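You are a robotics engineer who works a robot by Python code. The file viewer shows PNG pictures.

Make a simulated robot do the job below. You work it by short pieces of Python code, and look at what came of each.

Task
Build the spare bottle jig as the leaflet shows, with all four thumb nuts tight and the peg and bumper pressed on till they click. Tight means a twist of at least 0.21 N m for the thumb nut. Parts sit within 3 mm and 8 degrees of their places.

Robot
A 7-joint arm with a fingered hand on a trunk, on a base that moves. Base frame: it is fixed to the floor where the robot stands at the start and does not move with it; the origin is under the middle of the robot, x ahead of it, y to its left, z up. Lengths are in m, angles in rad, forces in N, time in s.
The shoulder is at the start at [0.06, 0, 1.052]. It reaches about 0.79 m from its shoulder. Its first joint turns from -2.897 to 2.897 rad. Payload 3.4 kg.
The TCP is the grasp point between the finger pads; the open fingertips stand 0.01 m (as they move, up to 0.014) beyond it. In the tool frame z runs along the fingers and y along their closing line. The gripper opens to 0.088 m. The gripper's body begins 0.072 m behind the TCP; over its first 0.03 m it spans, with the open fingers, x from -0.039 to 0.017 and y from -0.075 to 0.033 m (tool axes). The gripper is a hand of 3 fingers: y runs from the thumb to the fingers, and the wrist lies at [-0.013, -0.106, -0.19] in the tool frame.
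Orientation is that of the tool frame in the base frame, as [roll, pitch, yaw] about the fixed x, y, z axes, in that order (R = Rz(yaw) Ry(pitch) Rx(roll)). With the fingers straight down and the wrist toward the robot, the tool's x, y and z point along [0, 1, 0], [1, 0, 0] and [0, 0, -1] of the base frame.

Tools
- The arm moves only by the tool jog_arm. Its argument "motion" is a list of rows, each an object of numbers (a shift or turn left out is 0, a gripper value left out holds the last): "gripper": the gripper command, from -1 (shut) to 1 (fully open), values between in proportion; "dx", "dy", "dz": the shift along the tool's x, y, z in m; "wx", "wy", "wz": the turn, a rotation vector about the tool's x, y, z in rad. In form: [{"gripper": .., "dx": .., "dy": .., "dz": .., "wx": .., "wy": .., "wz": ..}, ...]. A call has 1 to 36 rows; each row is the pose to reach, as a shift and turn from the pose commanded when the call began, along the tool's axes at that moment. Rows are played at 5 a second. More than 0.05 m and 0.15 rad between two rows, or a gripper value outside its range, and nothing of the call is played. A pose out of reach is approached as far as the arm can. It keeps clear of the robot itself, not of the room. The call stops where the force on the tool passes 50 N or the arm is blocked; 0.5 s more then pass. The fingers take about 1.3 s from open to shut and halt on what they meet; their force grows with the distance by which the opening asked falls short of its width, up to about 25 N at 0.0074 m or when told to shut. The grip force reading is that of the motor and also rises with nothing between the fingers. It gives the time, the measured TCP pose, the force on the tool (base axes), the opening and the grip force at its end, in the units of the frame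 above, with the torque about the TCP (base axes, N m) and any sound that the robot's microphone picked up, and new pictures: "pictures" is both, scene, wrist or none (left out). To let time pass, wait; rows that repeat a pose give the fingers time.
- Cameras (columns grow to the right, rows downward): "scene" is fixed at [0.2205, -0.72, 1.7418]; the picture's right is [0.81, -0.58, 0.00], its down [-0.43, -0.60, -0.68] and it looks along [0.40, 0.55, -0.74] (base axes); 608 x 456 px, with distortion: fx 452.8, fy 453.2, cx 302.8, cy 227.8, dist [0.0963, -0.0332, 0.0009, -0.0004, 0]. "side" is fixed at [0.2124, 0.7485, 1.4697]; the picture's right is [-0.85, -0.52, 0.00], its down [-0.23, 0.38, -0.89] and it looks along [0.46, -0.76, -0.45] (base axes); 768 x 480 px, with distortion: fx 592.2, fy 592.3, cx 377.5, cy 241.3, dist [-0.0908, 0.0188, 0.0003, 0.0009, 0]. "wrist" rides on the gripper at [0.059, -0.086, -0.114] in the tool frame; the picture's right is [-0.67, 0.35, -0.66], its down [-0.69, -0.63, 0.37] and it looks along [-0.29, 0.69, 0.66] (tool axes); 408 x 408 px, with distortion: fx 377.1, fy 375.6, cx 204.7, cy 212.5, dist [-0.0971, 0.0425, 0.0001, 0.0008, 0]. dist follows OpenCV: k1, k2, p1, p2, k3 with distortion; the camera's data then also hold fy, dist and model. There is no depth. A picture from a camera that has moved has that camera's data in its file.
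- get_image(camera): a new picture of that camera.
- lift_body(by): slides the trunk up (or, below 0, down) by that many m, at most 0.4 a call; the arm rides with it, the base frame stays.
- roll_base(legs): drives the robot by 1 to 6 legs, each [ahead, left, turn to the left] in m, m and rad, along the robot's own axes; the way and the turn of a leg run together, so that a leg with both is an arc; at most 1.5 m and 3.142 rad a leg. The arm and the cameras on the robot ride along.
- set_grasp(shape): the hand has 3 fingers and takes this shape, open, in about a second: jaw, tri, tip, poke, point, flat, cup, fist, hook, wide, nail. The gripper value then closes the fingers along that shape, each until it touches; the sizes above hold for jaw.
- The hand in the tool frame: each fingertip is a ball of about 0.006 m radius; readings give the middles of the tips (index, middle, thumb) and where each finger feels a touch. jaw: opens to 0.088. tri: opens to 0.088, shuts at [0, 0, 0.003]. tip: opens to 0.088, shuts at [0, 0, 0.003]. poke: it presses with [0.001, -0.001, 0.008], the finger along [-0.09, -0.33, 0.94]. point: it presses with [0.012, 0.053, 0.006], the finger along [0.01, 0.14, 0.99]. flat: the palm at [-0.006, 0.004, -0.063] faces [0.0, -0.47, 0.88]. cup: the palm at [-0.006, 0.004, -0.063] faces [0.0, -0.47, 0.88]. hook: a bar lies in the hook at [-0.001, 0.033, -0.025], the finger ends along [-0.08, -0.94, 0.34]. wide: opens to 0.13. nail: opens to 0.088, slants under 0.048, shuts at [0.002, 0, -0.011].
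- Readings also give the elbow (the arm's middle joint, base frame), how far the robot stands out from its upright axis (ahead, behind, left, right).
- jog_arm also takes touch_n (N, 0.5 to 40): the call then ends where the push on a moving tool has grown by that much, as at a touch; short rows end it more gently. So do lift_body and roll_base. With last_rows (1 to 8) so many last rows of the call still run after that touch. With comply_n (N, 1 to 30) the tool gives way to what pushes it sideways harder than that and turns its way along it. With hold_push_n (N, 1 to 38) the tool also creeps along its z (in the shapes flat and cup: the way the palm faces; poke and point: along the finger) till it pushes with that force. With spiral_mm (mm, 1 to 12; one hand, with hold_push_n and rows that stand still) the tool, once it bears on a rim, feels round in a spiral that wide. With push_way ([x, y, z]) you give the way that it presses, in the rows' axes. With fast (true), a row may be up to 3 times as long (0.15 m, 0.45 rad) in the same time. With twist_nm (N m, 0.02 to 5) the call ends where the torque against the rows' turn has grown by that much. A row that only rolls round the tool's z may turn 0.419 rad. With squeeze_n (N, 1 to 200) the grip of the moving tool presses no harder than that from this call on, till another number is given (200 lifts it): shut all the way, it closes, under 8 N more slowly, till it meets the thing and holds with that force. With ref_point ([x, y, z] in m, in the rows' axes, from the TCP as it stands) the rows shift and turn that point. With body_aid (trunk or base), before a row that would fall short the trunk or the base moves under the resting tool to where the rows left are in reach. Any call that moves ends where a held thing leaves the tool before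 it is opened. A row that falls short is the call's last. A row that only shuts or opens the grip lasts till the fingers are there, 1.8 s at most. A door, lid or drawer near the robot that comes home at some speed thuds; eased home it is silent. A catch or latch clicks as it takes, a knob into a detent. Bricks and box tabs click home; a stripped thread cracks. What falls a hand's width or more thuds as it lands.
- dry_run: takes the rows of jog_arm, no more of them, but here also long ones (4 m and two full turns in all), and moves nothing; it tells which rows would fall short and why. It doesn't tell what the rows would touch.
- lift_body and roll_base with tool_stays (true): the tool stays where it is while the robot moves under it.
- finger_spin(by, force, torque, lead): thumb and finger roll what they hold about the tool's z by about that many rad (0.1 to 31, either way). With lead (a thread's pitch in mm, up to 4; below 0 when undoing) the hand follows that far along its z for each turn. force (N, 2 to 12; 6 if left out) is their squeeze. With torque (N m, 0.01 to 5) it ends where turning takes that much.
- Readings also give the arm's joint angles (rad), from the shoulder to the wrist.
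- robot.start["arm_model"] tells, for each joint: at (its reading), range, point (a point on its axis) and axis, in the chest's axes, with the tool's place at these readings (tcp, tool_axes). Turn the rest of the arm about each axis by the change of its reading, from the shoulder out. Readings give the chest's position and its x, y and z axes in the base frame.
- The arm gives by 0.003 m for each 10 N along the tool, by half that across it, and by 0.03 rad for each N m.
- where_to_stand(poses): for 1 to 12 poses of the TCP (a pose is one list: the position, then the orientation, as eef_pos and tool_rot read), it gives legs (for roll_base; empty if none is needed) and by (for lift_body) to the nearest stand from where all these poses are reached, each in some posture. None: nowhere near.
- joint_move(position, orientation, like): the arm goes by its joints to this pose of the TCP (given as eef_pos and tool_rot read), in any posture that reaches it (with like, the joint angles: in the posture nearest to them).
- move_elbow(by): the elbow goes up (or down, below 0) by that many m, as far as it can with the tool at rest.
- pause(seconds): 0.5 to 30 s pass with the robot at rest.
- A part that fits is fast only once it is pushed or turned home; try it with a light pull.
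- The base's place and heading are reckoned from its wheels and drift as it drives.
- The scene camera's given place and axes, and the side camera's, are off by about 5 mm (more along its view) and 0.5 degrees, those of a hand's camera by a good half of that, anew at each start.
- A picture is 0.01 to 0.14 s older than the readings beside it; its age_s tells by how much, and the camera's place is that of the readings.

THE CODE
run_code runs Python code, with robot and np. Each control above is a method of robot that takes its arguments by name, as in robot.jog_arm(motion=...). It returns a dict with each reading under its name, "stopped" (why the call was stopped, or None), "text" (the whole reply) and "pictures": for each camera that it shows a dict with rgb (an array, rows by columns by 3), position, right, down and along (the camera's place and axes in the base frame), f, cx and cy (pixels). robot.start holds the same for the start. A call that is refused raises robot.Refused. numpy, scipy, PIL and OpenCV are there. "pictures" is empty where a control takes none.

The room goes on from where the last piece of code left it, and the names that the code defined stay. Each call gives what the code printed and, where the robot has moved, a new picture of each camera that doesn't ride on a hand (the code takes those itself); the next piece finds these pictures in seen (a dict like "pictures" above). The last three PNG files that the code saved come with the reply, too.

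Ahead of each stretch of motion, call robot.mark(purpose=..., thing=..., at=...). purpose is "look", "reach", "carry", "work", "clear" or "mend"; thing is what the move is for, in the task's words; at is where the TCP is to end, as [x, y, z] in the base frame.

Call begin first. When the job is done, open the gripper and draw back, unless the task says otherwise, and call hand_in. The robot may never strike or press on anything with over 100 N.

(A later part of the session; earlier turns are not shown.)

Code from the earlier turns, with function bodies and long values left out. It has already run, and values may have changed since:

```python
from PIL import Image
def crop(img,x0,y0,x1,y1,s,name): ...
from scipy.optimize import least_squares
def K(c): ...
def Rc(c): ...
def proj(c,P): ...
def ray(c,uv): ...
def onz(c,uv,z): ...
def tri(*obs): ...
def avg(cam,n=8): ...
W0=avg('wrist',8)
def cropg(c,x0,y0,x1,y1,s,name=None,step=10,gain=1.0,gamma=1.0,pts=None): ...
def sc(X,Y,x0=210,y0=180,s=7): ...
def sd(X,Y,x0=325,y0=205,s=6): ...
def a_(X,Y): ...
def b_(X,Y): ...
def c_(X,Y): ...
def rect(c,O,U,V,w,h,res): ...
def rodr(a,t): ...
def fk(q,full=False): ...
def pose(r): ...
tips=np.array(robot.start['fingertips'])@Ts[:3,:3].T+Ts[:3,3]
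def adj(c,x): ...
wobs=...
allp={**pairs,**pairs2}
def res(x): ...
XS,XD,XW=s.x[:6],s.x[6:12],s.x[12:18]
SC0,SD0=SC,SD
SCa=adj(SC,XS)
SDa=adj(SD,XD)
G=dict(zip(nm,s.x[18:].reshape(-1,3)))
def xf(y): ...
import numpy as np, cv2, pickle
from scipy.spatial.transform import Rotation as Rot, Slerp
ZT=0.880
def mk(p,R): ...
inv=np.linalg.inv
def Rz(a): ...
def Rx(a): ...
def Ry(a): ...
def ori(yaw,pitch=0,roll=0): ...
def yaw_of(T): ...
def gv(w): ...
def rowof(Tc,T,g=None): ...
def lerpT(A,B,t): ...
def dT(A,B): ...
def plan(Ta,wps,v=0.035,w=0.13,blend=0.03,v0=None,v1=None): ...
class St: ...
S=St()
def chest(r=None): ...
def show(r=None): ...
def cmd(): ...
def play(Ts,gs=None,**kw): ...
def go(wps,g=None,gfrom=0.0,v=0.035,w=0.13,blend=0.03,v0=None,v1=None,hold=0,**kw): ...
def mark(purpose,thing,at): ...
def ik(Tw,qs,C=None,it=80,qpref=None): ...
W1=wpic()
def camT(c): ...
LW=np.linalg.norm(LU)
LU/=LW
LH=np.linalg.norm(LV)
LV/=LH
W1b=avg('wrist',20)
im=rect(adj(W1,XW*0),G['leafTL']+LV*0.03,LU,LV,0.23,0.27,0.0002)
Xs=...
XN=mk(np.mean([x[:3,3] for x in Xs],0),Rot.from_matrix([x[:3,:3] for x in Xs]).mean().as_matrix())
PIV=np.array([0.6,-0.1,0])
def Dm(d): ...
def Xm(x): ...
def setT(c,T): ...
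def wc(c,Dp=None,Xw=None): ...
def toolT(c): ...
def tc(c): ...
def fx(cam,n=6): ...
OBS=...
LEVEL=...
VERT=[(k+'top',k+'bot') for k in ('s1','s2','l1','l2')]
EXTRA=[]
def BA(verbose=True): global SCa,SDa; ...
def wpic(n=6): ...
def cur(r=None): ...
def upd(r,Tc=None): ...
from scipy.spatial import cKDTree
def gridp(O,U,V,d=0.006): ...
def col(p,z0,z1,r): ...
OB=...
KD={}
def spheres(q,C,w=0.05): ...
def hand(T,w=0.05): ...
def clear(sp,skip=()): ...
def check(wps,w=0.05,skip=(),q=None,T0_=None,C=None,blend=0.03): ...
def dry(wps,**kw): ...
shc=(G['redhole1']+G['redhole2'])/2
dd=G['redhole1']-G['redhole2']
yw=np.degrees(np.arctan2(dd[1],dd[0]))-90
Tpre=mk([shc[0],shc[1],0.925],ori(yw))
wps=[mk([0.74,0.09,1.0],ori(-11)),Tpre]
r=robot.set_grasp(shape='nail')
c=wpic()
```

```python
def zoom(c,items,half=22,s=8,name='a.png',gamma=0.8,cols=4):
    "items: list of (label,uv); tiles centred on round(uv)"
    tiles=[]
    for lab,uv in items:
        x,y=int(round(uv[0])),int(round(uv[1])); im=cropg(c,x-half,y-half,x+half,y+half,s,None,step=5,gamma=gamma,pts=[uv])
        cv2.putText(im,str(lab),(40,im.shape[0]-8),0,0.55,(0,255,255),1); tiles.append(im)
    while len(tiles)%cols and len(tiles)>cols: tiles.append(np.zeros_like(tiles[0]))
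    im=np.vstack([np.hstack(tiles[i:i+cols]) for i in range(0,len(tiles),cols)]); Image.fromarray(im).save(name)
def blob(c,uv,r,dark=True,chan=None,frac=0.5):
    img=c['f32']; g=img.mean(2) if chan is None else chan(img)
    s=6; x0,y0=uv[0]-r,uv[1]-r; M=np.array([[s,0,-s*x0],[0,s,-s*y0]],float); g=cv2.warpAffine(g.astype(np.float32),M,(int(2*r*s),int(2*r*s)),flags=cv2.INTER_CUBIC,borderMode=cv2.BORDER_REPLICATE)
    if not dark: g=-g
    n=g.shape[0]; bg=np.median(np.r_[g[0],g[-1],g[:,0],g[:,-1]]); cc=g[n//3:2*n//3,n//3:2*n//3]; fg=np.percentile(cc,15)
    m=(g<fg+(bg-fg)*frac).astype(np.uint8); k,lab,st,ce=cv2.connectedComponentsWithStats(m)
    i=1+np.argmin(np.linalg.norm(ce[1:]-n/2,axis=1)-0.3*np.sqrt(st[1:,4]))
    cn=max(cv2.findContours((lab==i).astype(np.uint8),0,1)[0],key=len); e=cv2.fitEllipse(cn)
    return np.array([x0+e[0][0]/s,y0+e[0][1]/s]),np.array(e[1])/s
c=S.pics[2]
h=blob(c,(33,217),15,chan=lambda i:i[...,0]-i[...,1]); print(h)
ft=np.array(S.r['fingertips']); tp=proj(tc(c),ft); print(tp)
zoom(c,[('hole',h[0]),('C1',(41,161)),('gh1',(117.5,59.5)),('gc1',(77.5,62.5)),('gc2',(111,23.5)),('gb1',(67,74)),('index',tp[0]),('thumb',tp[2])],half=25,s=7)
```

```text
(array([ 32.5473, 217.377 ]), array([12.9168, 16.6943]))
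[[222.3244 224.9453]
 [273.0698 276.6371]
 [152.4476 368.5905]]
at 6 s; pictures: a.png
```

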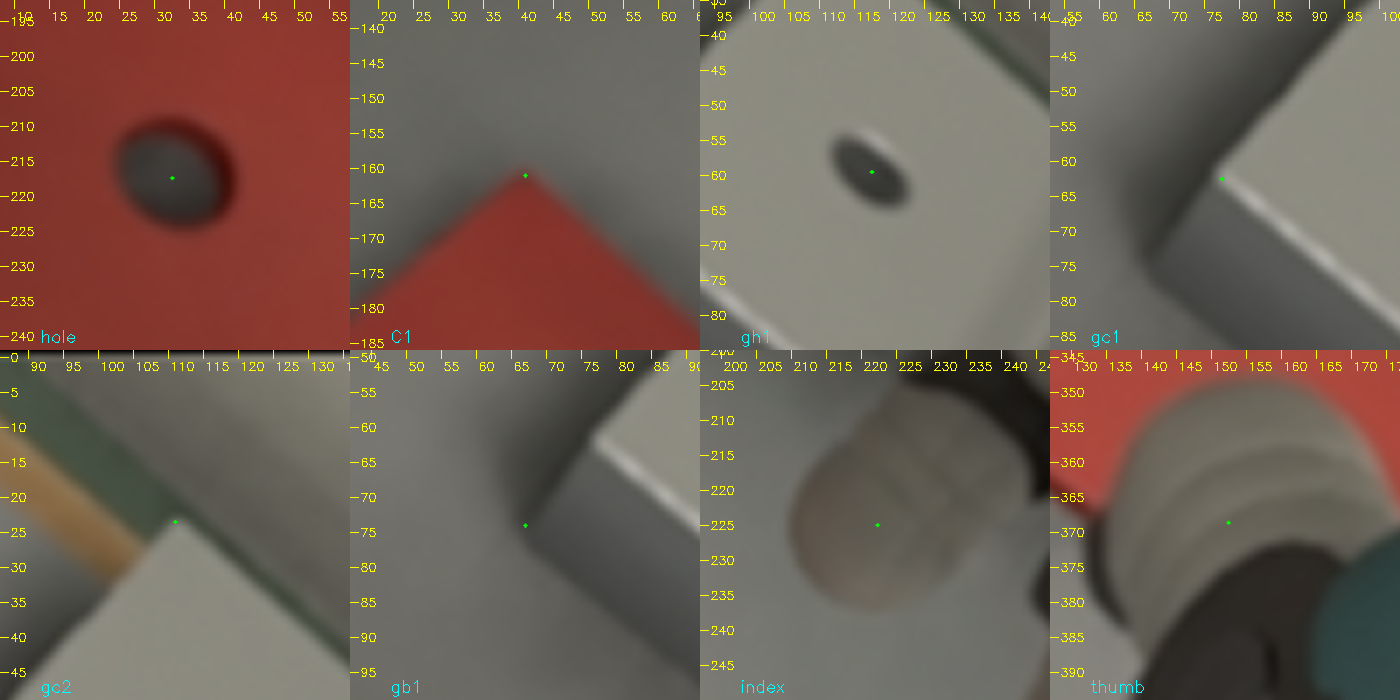

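```python
G.update(shimC1=np.array([0.894,0.1736,0.884]),gc1=np.array([0.955,0.1845,0.894]),gc2=np.array([1.007,0.1786,0.894]),gc3=np.array([0.946,0.03,0.894]),gc4=np.array([0.9975,0.025,0.894]),shimC2=np.array([0.845,0.186,0.884]))
OBS+=[(2,'redhole1',(32.5,216.8),0.6),(2,'shimC1',(41,160),0.7),(2,'greyh1',(117.5,59.0),0.5),(2,'gc1',(77,61.8),0.7),(2,'gc2',(111.3,22.8),0.7),
('D','shimC1',b_(635,487),0.5),('S','shimC1',a_(993,281),0.5),('D','greyh1',b_(493,391),0.4),('D','gc1',b_(502,430),0.6),('D','gc2',b_(425,387),0.6),
(1,'gc3',(907/7,302/7),0.7),('D','gc3',b_(787,272),0.6),(1,'gc4',(1024/7,234/7),0.7),('D','gc4',b_(708,237),0.6),('D','shimC2',b_(704,538),0.6),('S','shimC2',a_(903,305),0.5)]
LEVEL[-1]+=['shimC1','shimC2']; LEVEL.append(['greyh1','greyh2','gc1','gc2','gc3','gc4'])
FT=[(ft[[0,2]].copy(),np.array([[222.2,225.0],[154.3,369.3]]))]
EXTRA.append(lambda P,Dp,Xw: np.concatenate([((proj(setT(W0,XN@Xm(Xw)),a)-b)/1.5).ravel() for a,b in FT]))
BA()
for k in ['s1top','s2top','s1bot','redhole1','redhole2','shimC1','shimC2','shimC3','shimC4','greyh1','greyh2','gc1','gc2','gc3','gc4','matFL','washFL']: print(k,G[k])
print(np.linalg.norm(G['shimC3']-G['shimC4']),np.linalg.norm(G['shimC1']-G['shimC2']),np.linalg.norm(G['redhole1']-G['redhole2']))
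c=wc(2); print(onz(c,[(0,264),(134,367),(41,160),(228.5,331)],G['redhole1'][2])); print(cur())
```

```text
big 0 s2bot [-0.7  1.5]
cost 36.2 Xw [ 0.0007 -0.0028 -0.0005 -0.0008  0.001   0.0023] D [0.0002 0.0004 0.0053]
s1top [ 0.5498 -0.0433  0.9241]
s2top [ 0.6738 -0.049   0.924 ]
s1bot [ 0.5499 -0.0434  0.8892]
redhole1 [0.8712 0.1645 0.8836]
redhole2 [0.8407 0.0443 0.8835]
shimC1 [0.8994 0.1738 0.8834]
shimC2 [0.8503 0.1859 0.8834]
shimC3 [0.8122 0.0353 0.8834]
shimC4 [0.8604 0.0233 0.8836]
greyh1 [0.9843 0.1684 0.8938]
greyh2 [0.9754 0.0452 0.8938]
gc1 [0.9598 0.1856 0.8938]
gc2 [1.0095 0.1829 0.8939]
gc3 [0.9482 0.0309 0.8937]
gc4 [0.9991 0.0276 0.8937]
matFL [1.0302 0.3548 0.878 ]
washFL [1.0078 0.31   0.8798]
0.049624726890834046 0.05053081956934959 0.12404751432519621
[[0.8457 0.1668 0.8836]
 [0.8283 0.0954 0.8836]
 [0.8995 0.1738 0.8836]
 [0.8656 0.0418 0.8836]]
[[ 0.2501  0.9682 -0.0038  0.8545]
 [ 0.9682 -0.2501 -0.0012  0.1041]
 [-0.0021 -0.0034 -1.      0.9258]
 [ 0.      0.      0.      1.    ]]
at 6 s; pictures: none, as the robot has not moved
```

```python
shc=(G['redhole1']+G['redhole2'])/2; dd=G['redhole1']-G['redhole2']; yw=np.degrees(np.arctan2(dd[1],dd[0]))-90; print(shc,yw)
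R=ori(yw); p=shc+R@[-0.0004,0.0006,0]
Tg=mk([p[0],p[1],0.882],R)
mark('reach','red shim plate',Tg)
Ts=plan(cmd(),[mk([p[0],p[1],0.893],R)],v=0.012,v0=0.008,v1=0.005)
Ts+=[mk([p[0],p[1],z],R) for z in np.arange(0.891,0.8755,-0.0015)]
play(Ts,[gv(0.054)]*len(Ts),touch_n=2.5); print(S.r['fingertips'], S.r['text'])
c=wpic(); cropg(wc(c),0,100,300,408,3,'a.png',step=20,gamma=0.8);
```

```text
[0.856  0.1044 0.8835] -14.195776161657875
t10.5 p [0.8576 0.1037 0.8792] yaw-14.5 z [-0.001 -0.001 -1.   ] F [-0.1, -0.7, 1.2] M [0.0, -0.03, -0.05] w 0.0545 gf 0.3 q [0.009, 0.829, -0.009, 1.293, -0.295, 0.398, 0.433] stop: stopped in row 15: the force on the tool changed by as much as was asked; the commanded pose now lies on the row's line, as far along as the tool got {'touch': [[0.0036, 0.0323, -0.0003], None, None], "joints allow a turn about the tool's z of": [1.047, -1.222], 'stopped in row 15': "the force on the tool changed by as much as was asked; the commanded pose now lies on the row's line, as far along as the tool got"}
[[-0.0007, 0.0327, -0.007], [-0.0073, -0.0028, -0.0397], [0.0002, -0.0337, -0.0086]] time_s: 10.5
eef_pos: [0.8584, 0.1029, 0.8797]
tool_rot: [-3.141, 0.003, 1.312]
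wrist_force: [-0.1, -0.7, 1.2]
wrist_torque: [0.0, -0.03, -0.05]
grip_width: 0.0545
gripper_force: 0.3
shape: nail
fingertips: [[-0.0007, 0.0327, -0.007], [-0.0073, -0.0028, -0.0397], [0.0002, -0.0337, -0.0086]]
touch: [[0.0036, 0.0323, -0.0003], -, -]
joint angles: [0.009, 0.829, -0.009, 1.293, -0.295, 0.398, 0.433]
elbow: [0.4697, 0.1364, 1.202]
joints allow a turn about the tool's z of: [1.047, -1.222]
trunk travel left (down, up): [-0.525, 0.065]
robot x, y, heading: [0.1973, 0.149, -0.049]
stands out: [0.723, 0.266, 0.279, 0.273]
chest position: [0.1961, 0.1513, 1.0522]
chest axes: [[0.9988, -0.0486, 0.0], [0.0486, 0.9988, -0.0004], [0.0, 0.0004, 1.0]]
stopped in row 15: the force on the tool changed by as much as was asked; the commanded pose now lies on the row's line, as far along as the tool got
pic 3
at 10 s; pictures: scene, side, a.png
```

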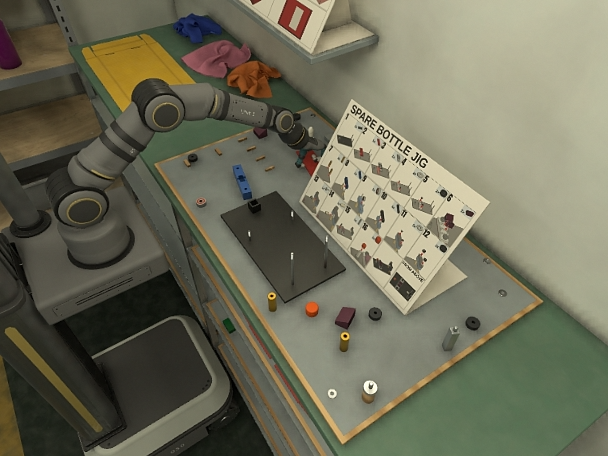

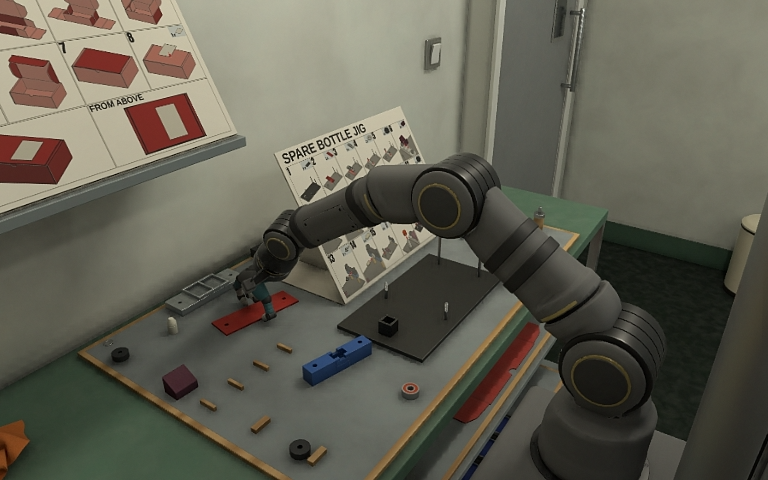

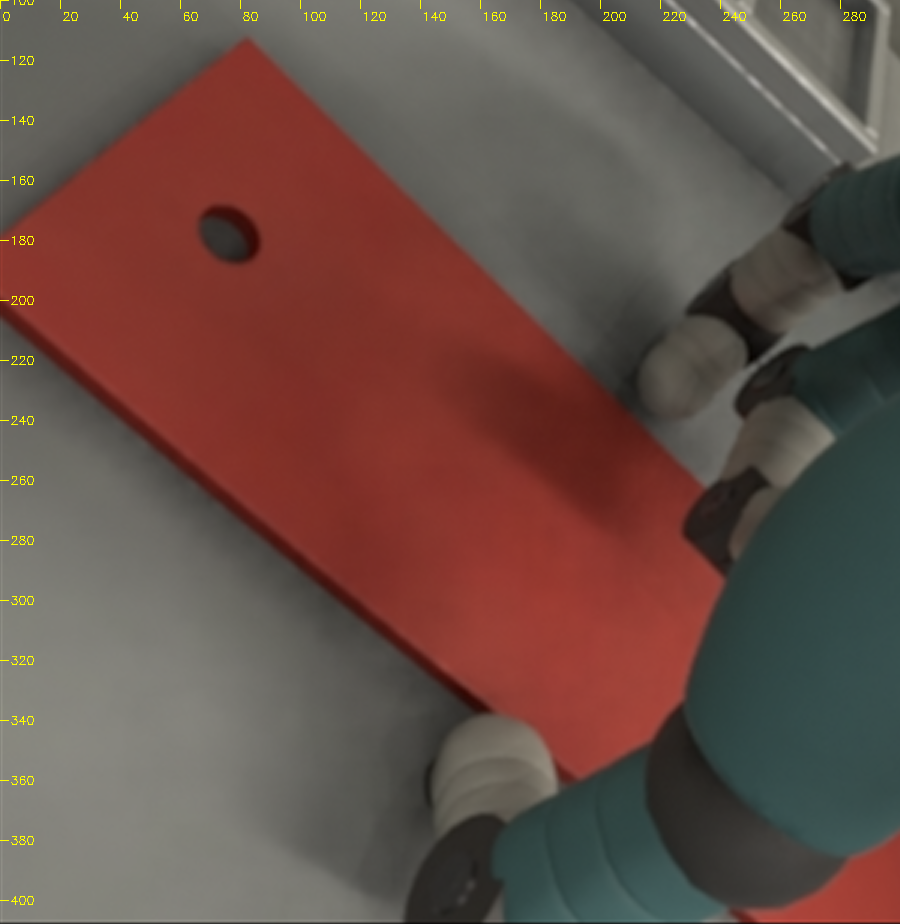

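```python
ZT=0.8795
c=S.pics[3]; h=blob(c,(76,178),17,chan=lambda i:i[...,0]*1.0); print(h)
OBS+=[(3,'redhole1',(76.2,178.0),0.7),(3,'shimC1',(82.7,112.3),0.8)]
FT.append((np.array(S.r['fingertips'])[[0,2]],np.array([[226,226.5],[164,357.5]])))
mark('work','red shim plate',cur())
T=cmd()@mk([0,-0.0008,0.002],Rx(-1.2))
r=play([T]*4,[gv(0.0505)]*4,hold_push_n=4,squeeze_n=8); print(r['fingertips'])
r=play([cmd()]*4,[-1]*4,hold_push_n=4,squeeze_n=8); print(r['fingertips'])
c=wpic(); cropg(wc(c),0,100,300,408,3,'a.png',step=20,gamma=0.8);
```

```text
(array([ 76.3252, 178.2159]), array([17.0682, 22.1836]))
t11.9 p [0.8546 0.1044 0.8775] yaw-14.6 z [ 0.018 -0.005 -1.   ] F [0.2, 0.6, 0.8] M [-0.03, 0.05, 0.02] w 0.0459 gf 1.4 q [-0.005, 0.815, -0.026, 1.33, -0.302, 0.358, 0.45] stop: None {'mean force': [-1.65, 0.76, 3.88], 'touch': [None, None, [-0.0008, -0.026, -0.0038]], "joints allow a turn about the tool's z of": [1.047, -1.222]}
[[0.0007, 0.028, -0.0099], [-0.0068, -0.0029, -0.0458], [0.0011, -0.0302, -0.0089]]
t13.6 p [0.8563 0.1038 0.8782] yaw-14.5 z [ 0.018 -0.004 -1.   ] F [-1.6, 2.0, 4.3] M [-0.03, 0.04, -0.01] w 0.0426 gf 7.5 q [-0.003, 0.82, -0.026, 1.325, -0.302, 0.358, 0.449] stop: None {'mean force': [-1.32, 1.05, 4.58], 'touch': [[-0.0031, 0.0252, -0.005], None, [-0.0001, -0.0246, -0.0049]], "joints allow a turn about the tool's z of": [1.047, -1.222]}
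[[-0.0002, 0.0276, -0.0096], [-0.0072, -0.0015, -0.0491], [-0.0001, -0.0296, -0.011]]
pic 4
at 14 s; pictures: scene, side, a.png
```

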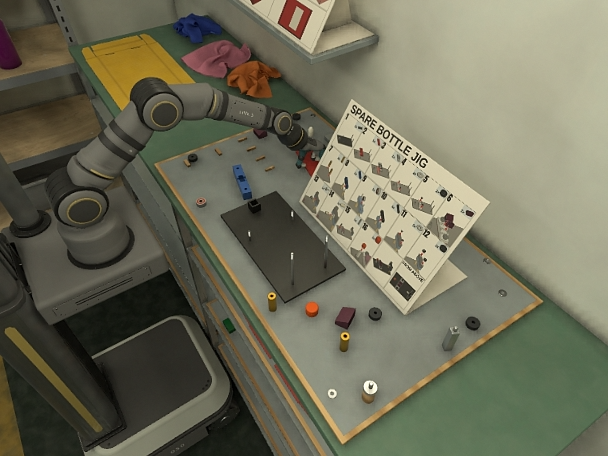

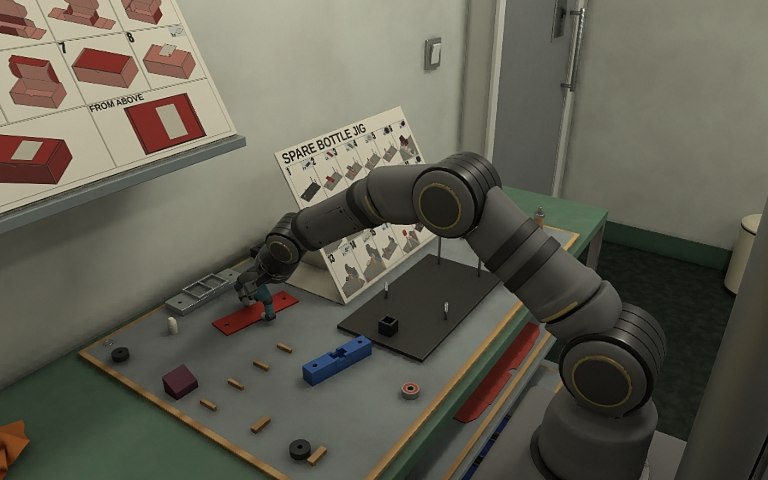

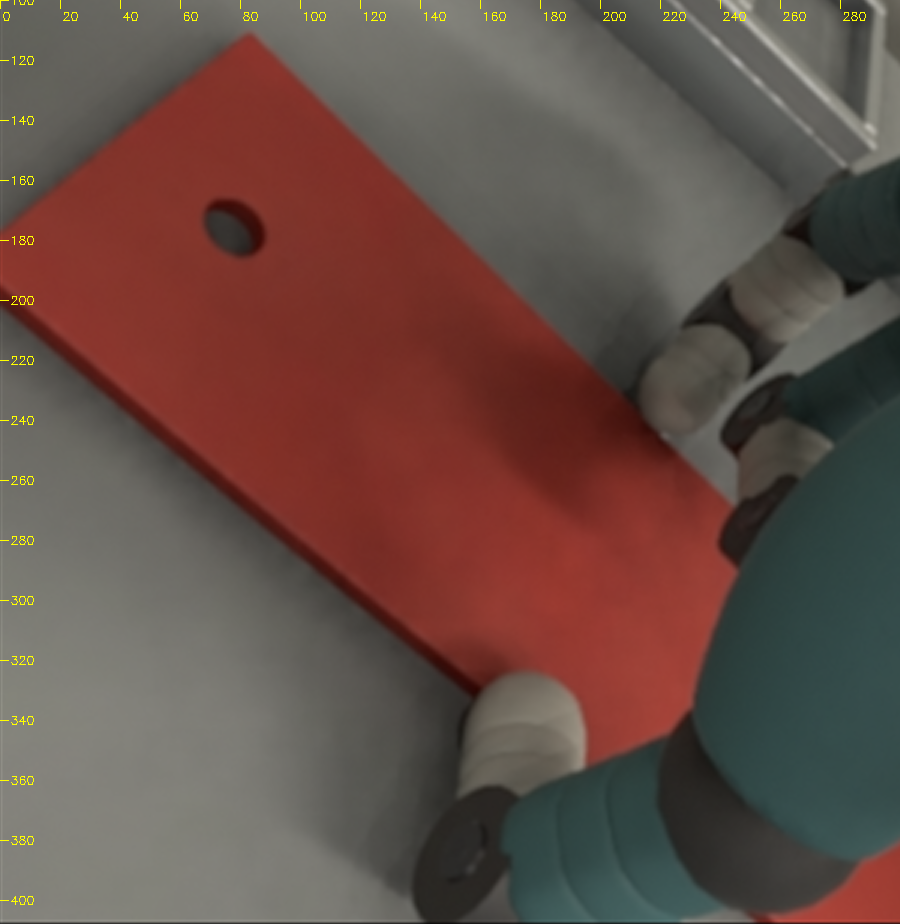

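```python
T=cmd(); Ts=[mk(T[:3,3]+[0,0,z],T[:3,:3]) for z in (0.003,0.008,0.015,0.023,0.031)]
mark('carry','red shim plate',Ts[-1])
r=play(Ts); print(r['fingertips'])
c=wpic(); cropg(wc(c),0,0,408,408,2.3,'a.png',step=20,gamma=0.8);
d=fx('side'); cropg(d,190,230,330,350,6,'b.png',step=20,gamma=0.7);
```

```text
t15.0 p [0.8568 0.1053 0.907 ] yaw-14.6 z [ 0.018 -0.003 -1.   ] F [-0.2, 0.0, -1.1] M [-0.03, 0.03, -0.01] w 0.0425 gf 8.0 q [0.007, 0.766, -0.007, 1.318, -0.291, 0.419, 0.426] stop: None {'touch': [[-0.004, 0.0248, -0.0049], None, [-0.0023, -0.0252, -0.004]], "joints allow a turn about the tool's z of": [1.047, -1.222]}
[[-0.0004, 0.0278, -0.01], [-0.0072, -0.0015, -0.0491], [-0.0001, -0.0296, -0.011]]
pic 5
at 15 s; pictures: scene, side, a.png, b.png
```

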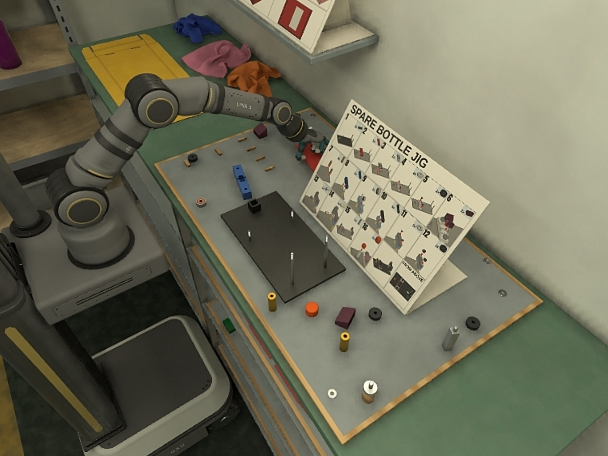

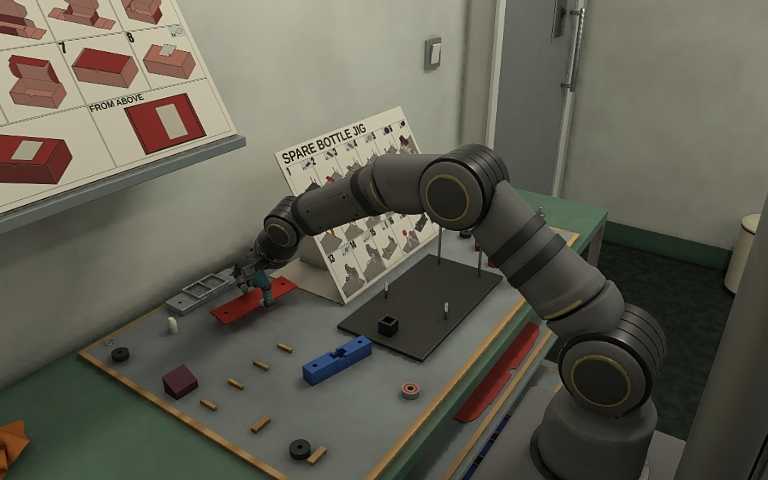

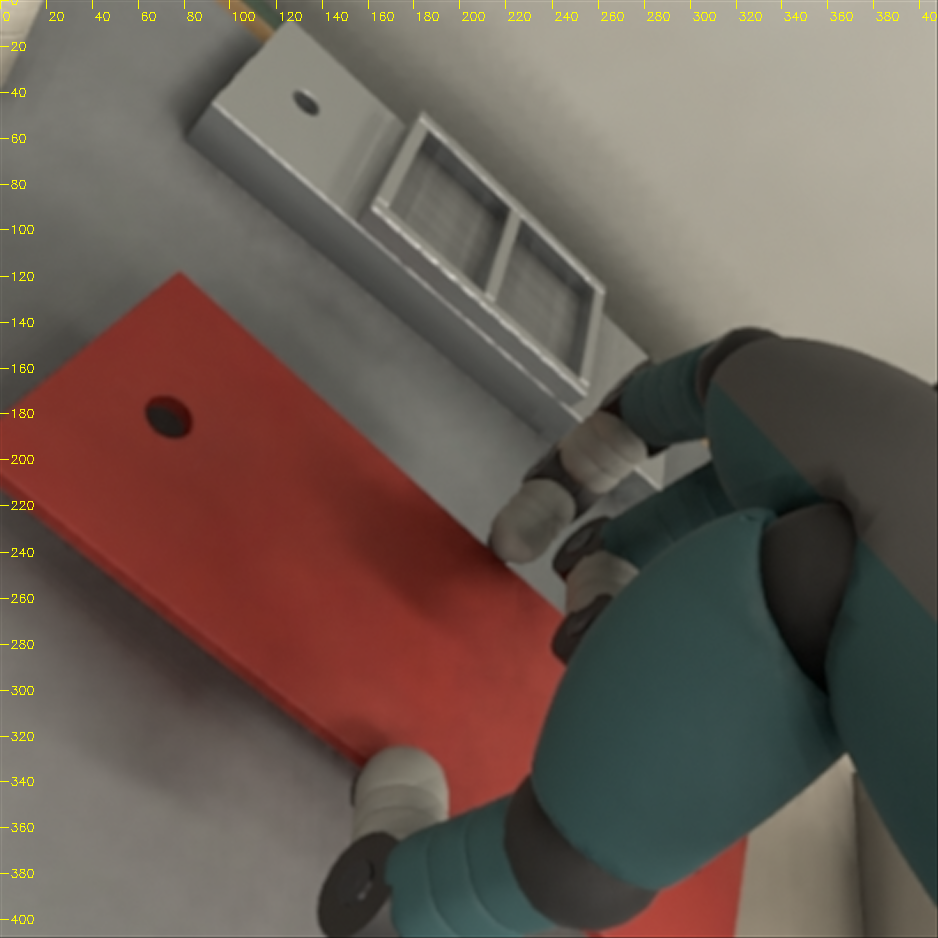

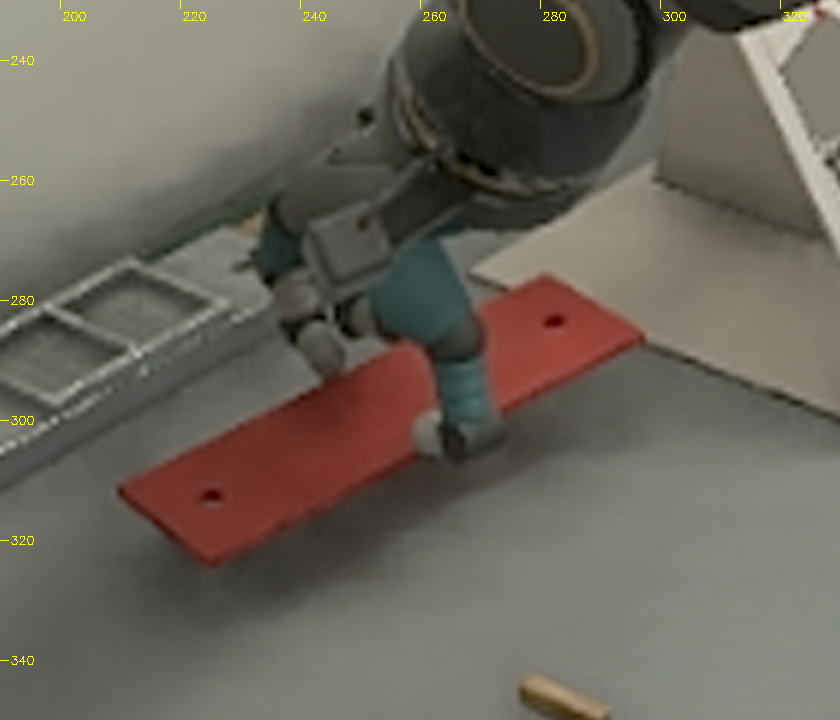

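```python
sm=(G['s1top']+G['s2top'])/2; dd=G['s2top']-G['s1top']; PY=np.degrees(np.arctan2(dd[1],dd[0])); print(sm,PY)
Tp=mk([sm[0],sm[1],0.934],ori(PY-90,1.0))
wps=[mk([0.82,0.11,0.95],ori(-22,1)),mk([0.665,0.06,0.96],ori(-75,1)),mk([sm[0],sm[1]+0.004,0.953],ori(PY-90,1.0)),Tp]
check(wps)
mark('carry','red shim plate',[sm[0],sm[1],0.89])
go(wps,v=0.028,w=0.11,blend=0.05,v0=0.008,v1=0.005); print(S.r['fingertips'])
c=wpic(); cropg(wc(c),0,0,408,408,2.3,'a.png',step=20,gamma=0.8,pts=proj(wc(c),[G['s2top'],G['s1top'],G['l2top'],G['l2bot']]));
d=fx('side'); cropg(d,350,240,480,350,6,'b.png',step=20,gamma=0.7,pts=proj(d,[G['s2top'],G['s1top']]));
e=fx('scene'); cropg(e,220,175,320,260,8,'c.png',step=20,gamma=0.7,pts=proj(e,[G['s2top'],G['s1top']]));
```

```text
[ 0.6118 -0.0462  0.9241] -2.65711560301648
rows 15 ikerr 0.0000 q [-0.5   0.34 -0.77  2.01 -0.58  0.81  1.75] [(0.047, 'leaf', 'finger', 5), (0.049, 'sock', 'thumb', 14), (0.056, 'table', 'finger', 0), (0.057, 's2', 'finger', 11)]
t19.3 p [ 0.6126 -0.0492  0.9313] yaw-92.6 z [ 0.006 -0.019 -1.   ] F [-0.1, 0.5, -0.7] M [-0.03, -0.02, 0.0] w 0.0422 gf 7.6 q [-0.506, 0.354, -0.78, 2.016, -0.578, 0.791, 1.747] stop: None {'touch': [[-0.0042, 0.0253, -0.0052], None, [-0.003, -0.0254, -0.0038]], "joints allow a turn about the tool's z of": [2.269, -0.873]}
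[[-0.0004, 0.0278, -0.01], [-0.0072, -0.0015, -0.0491], [-0.0001, -0.0296, -0.011]]
pic 6
at 19 s; pictures: scene, side, a.png, b.png, c.png
```

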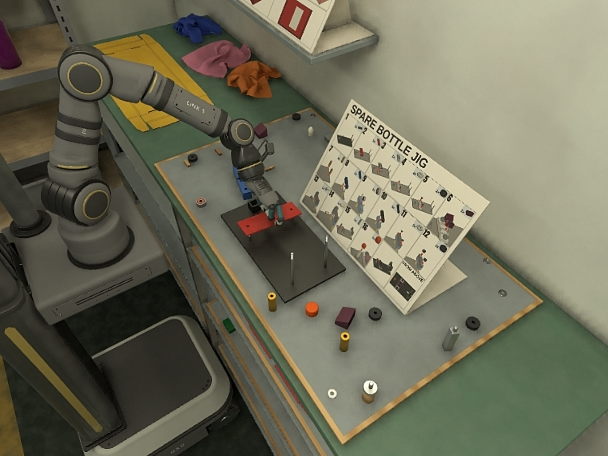

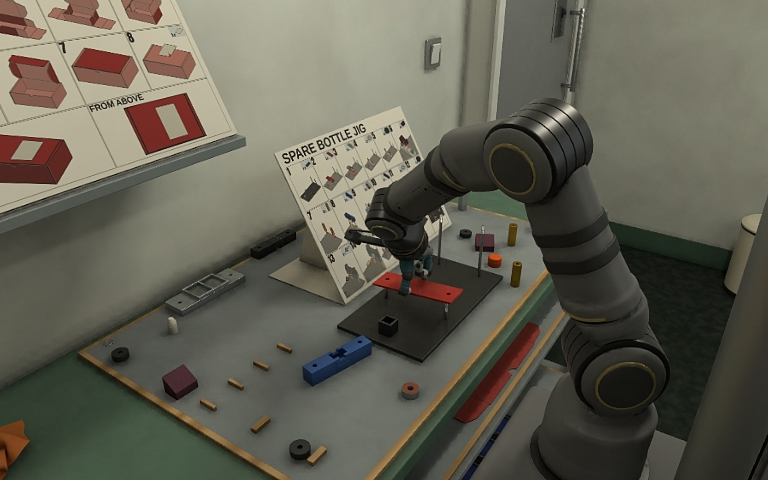

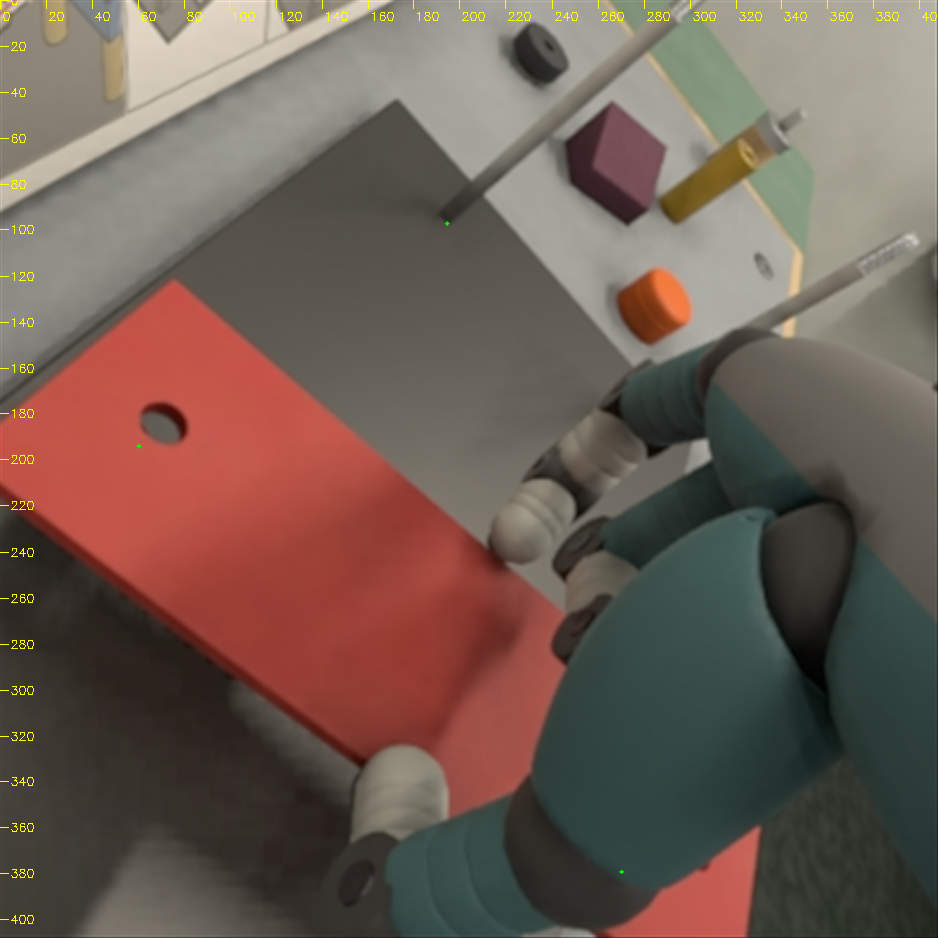

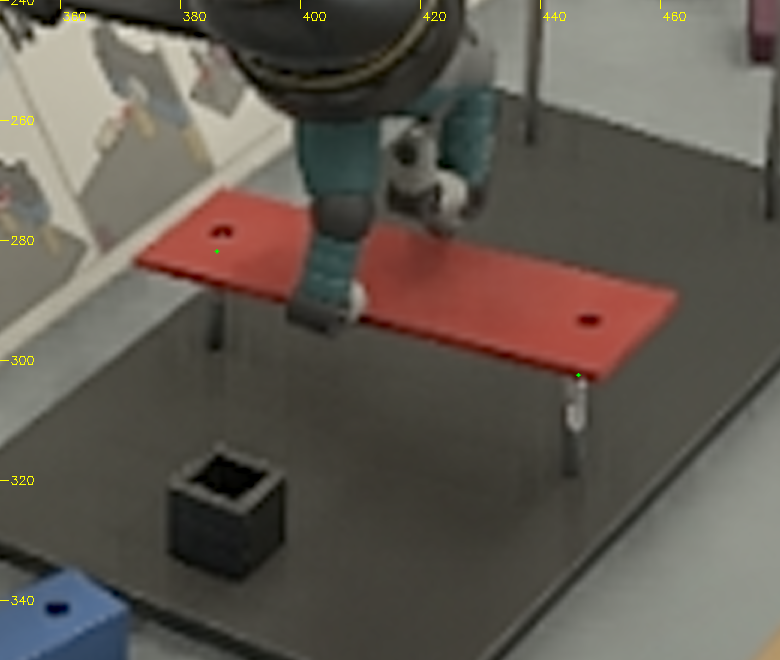

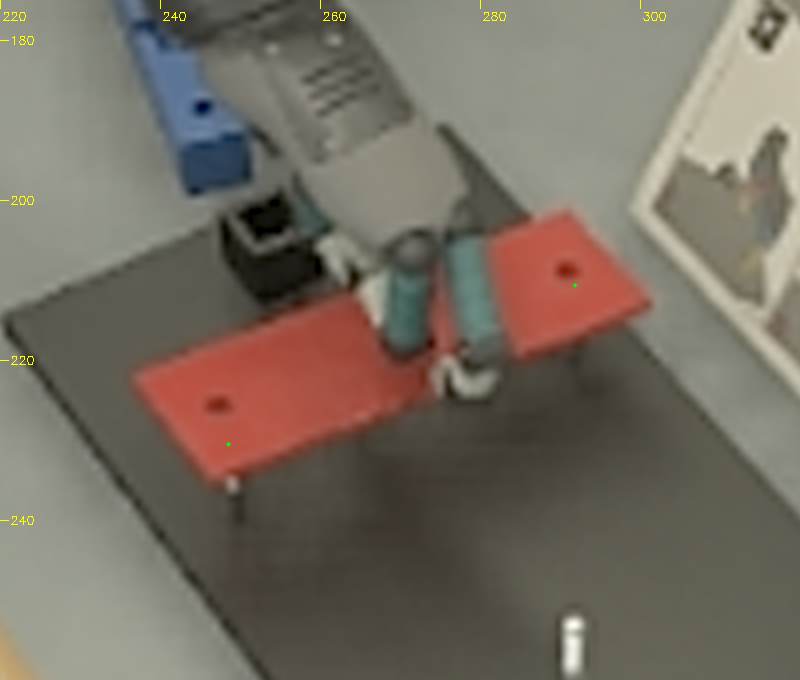

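```python
def upd(r,Tc=None):
    S.r=r; S.log.append({k:v for k,v in r.items() if k!='pictures'})
    c=robot.get_image(camera='wrist')['pictures']['wrist']; S.Tm=camT(c)@inv(XN); S.xs.append(inv(pose(r))@camT(c)); S.last=c
    S.Tc=S.Tm.copy(); show()
    if Tc is not None and not r['stopped']: print('   err mm',((cur()-Tc)[:3,3]*1000).round(1),'deg %.2f'%np.degrees(dT(Tc,cur())[1]))
    return r
S.Tc=S.Tm.copy()
c=S.pics[6]
it=[('c_fr',(172.8,43.3)),('l2bot',(194,94.5)),('l1top',(398,104)),('nutMR',(238.5,19.8)),('sp2',(325.5,66)),('washNR',(332.3,115.2)),('spindletop',(349,50)),('hole',(71,184)),('C1',(75.5,121.3)),('C4',(331,359)),('h2',(305,377)),('bump',(291,128))]
zoom(c,it,half=18,s=8,name='a.png')
hs=[blob(e,uv,3.5,chan=lambda i:i[...,0])[0] for uv in [(290.8,208.7),(247.3,225.5)]]
hd=[blob(d,uv,4,chan=lambda i:i[...,0])[0] for uv in [(387,278.6),(448,293.3)]]
print(hs,hd)
for a,b in zip(hs,hd): print(tri((e,a),(d,b)))
hw=blob(c,(71,184),17,chan=lambda i:i[...,0]-i[...,1]); print(hw)
```

```text
[array([290.7874, 208.829 ]), array([247.3173, 225.6883])] [array([386.987 , 278.5466]), array([448.1327, 293.3482])]
(array([ 0.6713, -0.0485,  0.9317]), [array([ 0.1, -0.1]), array([0.1, 0.1])])
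(array([ 0.548 , -0.0439,  0.9429]), [array([-0.,  0.]), array([-0., -0.])])
(array([ 70.8539, 184.3112]), array([15.952 , 20.0179]))
at 19 s; pictures: a.png
```

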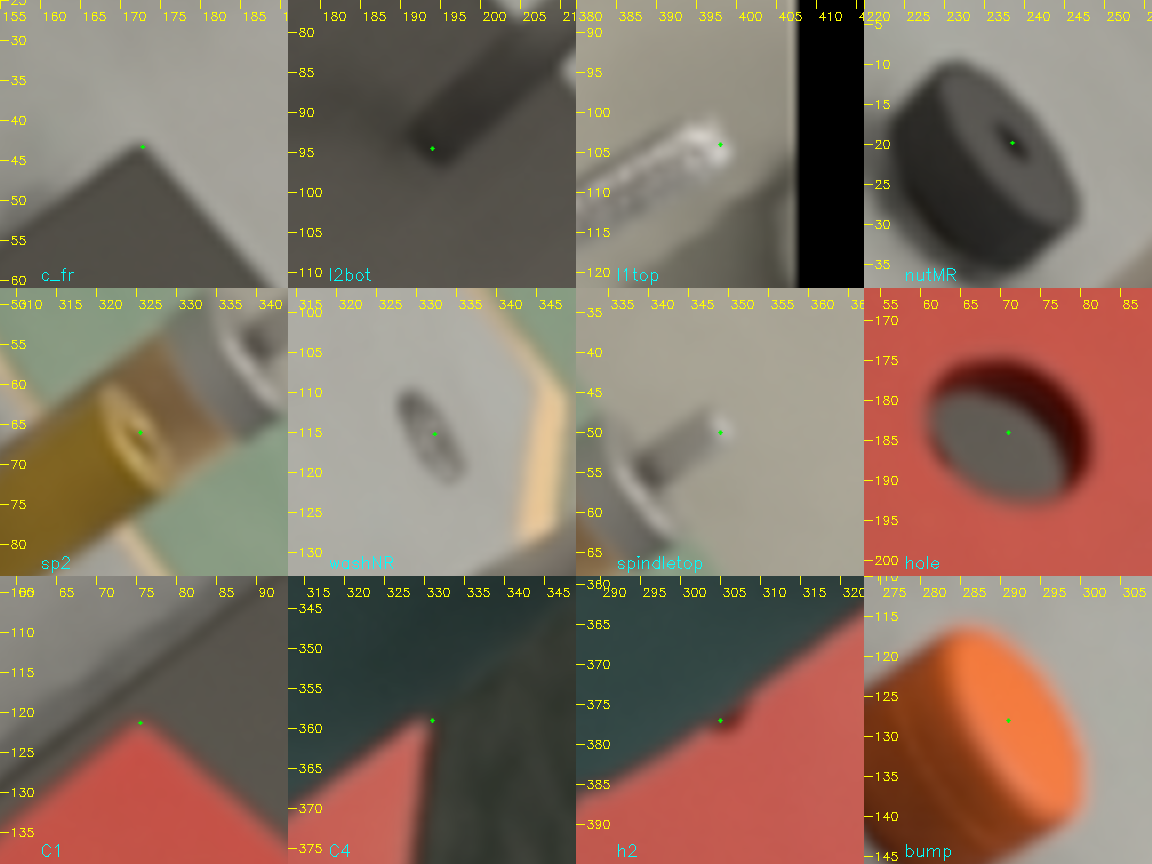

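```python
G['t6a']=tri((e,hs[0]),(d,hd[0]))[0]; G['t6b']=tri((e,hs[1]),(d,hd[1]))[0]
OBS+=[('S','t6a',hs[0],0.2),('D','t6a',hd[0],0.2),(6,'t6a',(71.0,183.9),0.5),('S','t6b',hs[1],0.2),('D','t6b',hd[1],0.2),
(6,'c_fr',(172.7,42.5),0.6),(6,'l2bot',(193.8,94.3),0.8),(6,'l1top',(398.2,103.8),0.8),(6,'nutMR',(238.5,19.7),0.5),(6,'sp2',(325,65.7),0.5),(6,'washNR',(332,115.4),0.5),(6,'spindletop',(349.3,49.5),0.8),(6,'bump',(291.6,127.4),0.7)]
BA()
for k in ['s1top','s2top','s1bot','s2bot','t6a','t6b','l1top','l2top']: print(k,G[k])
def fo(k,cs=None): 
    return tri(*[((SCa if o[0]=='S' else SDa),o[2]) for o in OBS if o[1]==k and o[0] in('S','D')])
for k in ['s1top','s2top','s1bot','s2bot','t6a','t6b']: print(k,fo(k))
def circ(p,r,ax=(0,0,1),n=48):
    ax=np.array(ax,float); ax/=np.linalg.norm(ax); u=np.cross(ax,[0.3,0.5,0.81]); u/=np.linalg.norm(u); v=np.cross(ax,u); a=np.linspace(0,2*np.pi,n+1)
    return np.array(p)+r*(np.outer(np.cos(a),u)+np.outer(np.sin(a),v))
def cyl(c,p0,p1,r):
    p0,p1=np.array(p0,float),np.array(p1,float); ax=p1-p0; n=np.cross(ax,p0-c['position']); n*=r/np.linalg.norm(n)
    return [circ(p0,r,ax),circ(p1,r,ax),np.array([p0+n,p1+n]),np.array([p0-n,p1-n])]
def over(c,lines,box=None,s=None,gamma=0.7,pad=8,size=500,name=None,step=10,alpha=0.55):
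    uv=[proj(c,l) for l in lines]
    if box is None:
        a=np.concatenate(uv); m=(a.min(0)+a.max(0))/2; h=(a.max(0)-a.min(0)).max()/2+pad; box=[int(m[0]-h),int(m[1]-h),0,0]; box[2]=box[0]+int(2*h+1); box[3]=box[1]+int(2*h+1)
    s=s or size/(box[2]-box[0]); im=cropg(c,*box,s,None,step=step,gamma=gamma); o=im.copy()
    for u in uv: cv2.polylines(o,[np.round((u-box[:2])*s*8).astype(np.int32)],False,(0,255,0),1,cv2.LINE_AA,3)
    im=cv2.addWeighted(im,1-alpha,o,alpha,0)
    if name: Image.fromarray(im).save(name)
    return im
def tile(ims,name,cols=4):
    H=max(i.shape[0] for i in ims); W=max(i.shape[1] for i in ims); ims=[np.pad(i,((0,H-i.shape[0]),(0,W-i.shape[1]),(0,0))) for i in ims]
    while len(ims)%cols and len(ims)>cols: ims.append(np.zeros_like(ims[0]))
    Image.fromarray(np.vstack([np.hstack(ims[i:i+cols]) for i in range(0,len(ims),cols)])).save(name)
tile([over(cc,cyl(cc,G[k+'bot'],G[k+'top'],0.003),size=330,pad=4) for k,cc in [('s1',SCa),('s1',SDa),('s1',wc(0)),('s2',SCa),('s2',SDa),('s2',wc(0)),('s2',wc(1))]],'a.png')
```

```text
big 2 redhole1 [1.6 0.8]
cost 51.1 Xw [ 0.0008 -0.0023  0.0014 -0.0013  0.0028  0.0011] D [-0.0005  0.0006  0.0017]
s1top [ 0.55   -0.0452  0.924 ]
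s2top [ 0.6736 -0.0509  0.9239]
s1bot [ 0.55   -0.0452  0.8893]
s2bot [ 0.6737 -0.051   0.8894]
t6a [ 0.6716 -0.0503  0.9316]
t6b [ 0.5481 -0.0455  0.9429]
l1top [ 0.5589 -0.2153  0.9999]
l2top [ 0.649  -0.2197  0.9998]
s1top (array([ 0.5502, -0.044 ,  0.9257]), [array([-0.1,  0.1]), array([-0.1, -0.1])])
s2top (array([ 0.6737, -0.0506,  0.9245]), [array([ 0., -0.]), array([0., 0.])])
s1bot (array([ 0.55  , -0.0451,  0.8894]), [array([ 0., -0.]), array([0.1, 0. ])])
s2bot (array([ 0.6737, -0.0513,  0.8892]), [array([ 0.1, -0.1]), array([0.1, 0.1])])
t6a (array([ 0.6713, -0.0503,  0.9317]), [array([ 0.1, -0.1]), array([0.1, 0.1])])
t6b (array([ 0.5481, -0.0455,  0.9429]), [array([-0.,  0.]), array([-0., -0.])])
at 19 s; pictures: a.png
```

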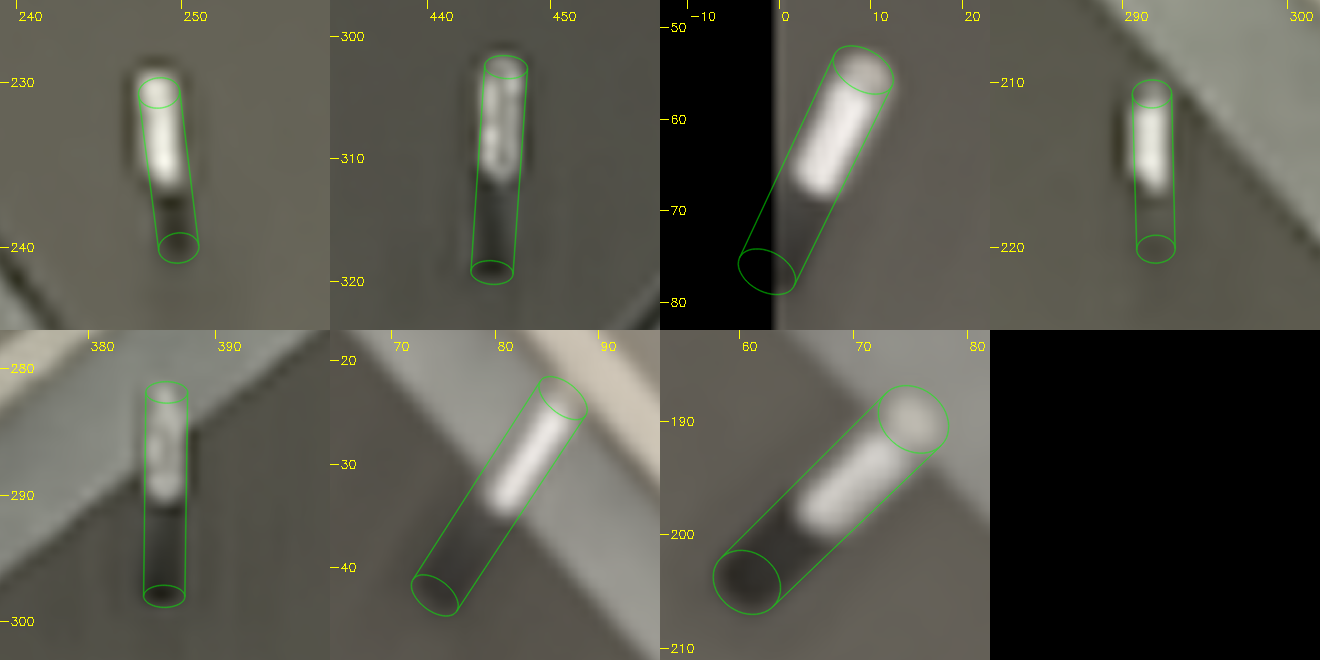

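```python
def align2(a,b,A,B):
    "world transform taking held points a,b onto the line A,B (midpoints meet)"
    u=(b-a)/np.linalg.norm(b-a); v=(B-A)/np.linalg.norm(B-A); ax=np.cross(u,v); R=Rot.from_rotvec(ax/np.linalg.norm(ax)*np.arcsin(np.linalg.norm(ax))).as_matrix()
    return mk((A+B)/2-R@((a+b)/2),R)
def up(T,z): return mk(T[:3,3]+[0,0,z],T[:3,:3])
def sh(T,d): return mk(T[:3,3]+np.array(d),T[:3,:3])
s1=np.r_[(G['s1top']+G['s1bot'])[:2]/2,0.924]; s2=np.r_[(G['s2top']+G['s2bot'])[:2]/2,0.924]
T1=align2(G['t6a'],G['t6b'],s2,s1)@cur()   # shim top face level with the stud tips
print(T1)
Ts=plan(cmd(),[up(T1,0.007)],v=0.004,w=0.03)+[up(T1,z) for z in np.arange(0.0055,-0.0075,-0.0015)]
r=play(Ts,touch_n=1.5)
c=wpic(); cropg(wc(c),0,0,408,408,2.3,'a.png',step=20,gamma=0.8,pts=proj(wc(c),[G['s2top'],G['s1top']]));
d=fx('side'); cropg(d,350,240,480,350,6,'b.png',step=20,gamma=0.7,pts=proj(d,[G['s2top'],G['s1top']]));
```

```text
[[ 0.9936 -0.0581  0.0971  0.6147]
 [-0.056  -0.9982 -0.0235 -0.0493]
 [ 0.0983  0.0179 -0.995   0.9183]
 [ 0.      0.      0.      1.    ]]
t22.0 p [ 0.6135 -0.0473  0.922 ] yaw-93.3 z [ 0.091 -0.025 -0.996] F [-0.5, -0.1, 0.3] M [0.0, 0.01, 0.02] w 0.0422 gf 8.3 q [-0.546, 0.346, -0.815, 2.086, -0.634, 0.688, 1.873] stop: stopped in row 11: the force on the tool changed by as much as was asked; the commanded pose now lies on the row's line, as far along as the tool got {'touch': [[-0.0033, 0.0252, -0.0049], None, [-0.0023, -0.0251, -0.004]], "joints allow a turn about the tool's z of": [2.443, -6.283], 'stopped in row 11': "the force on the tool changed by as much as was asked; the commanded pose now lies on the row's line, as far along as the tool got"}
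pic 7
at 22 s; pictures: scene, side, a.png, b.png
```

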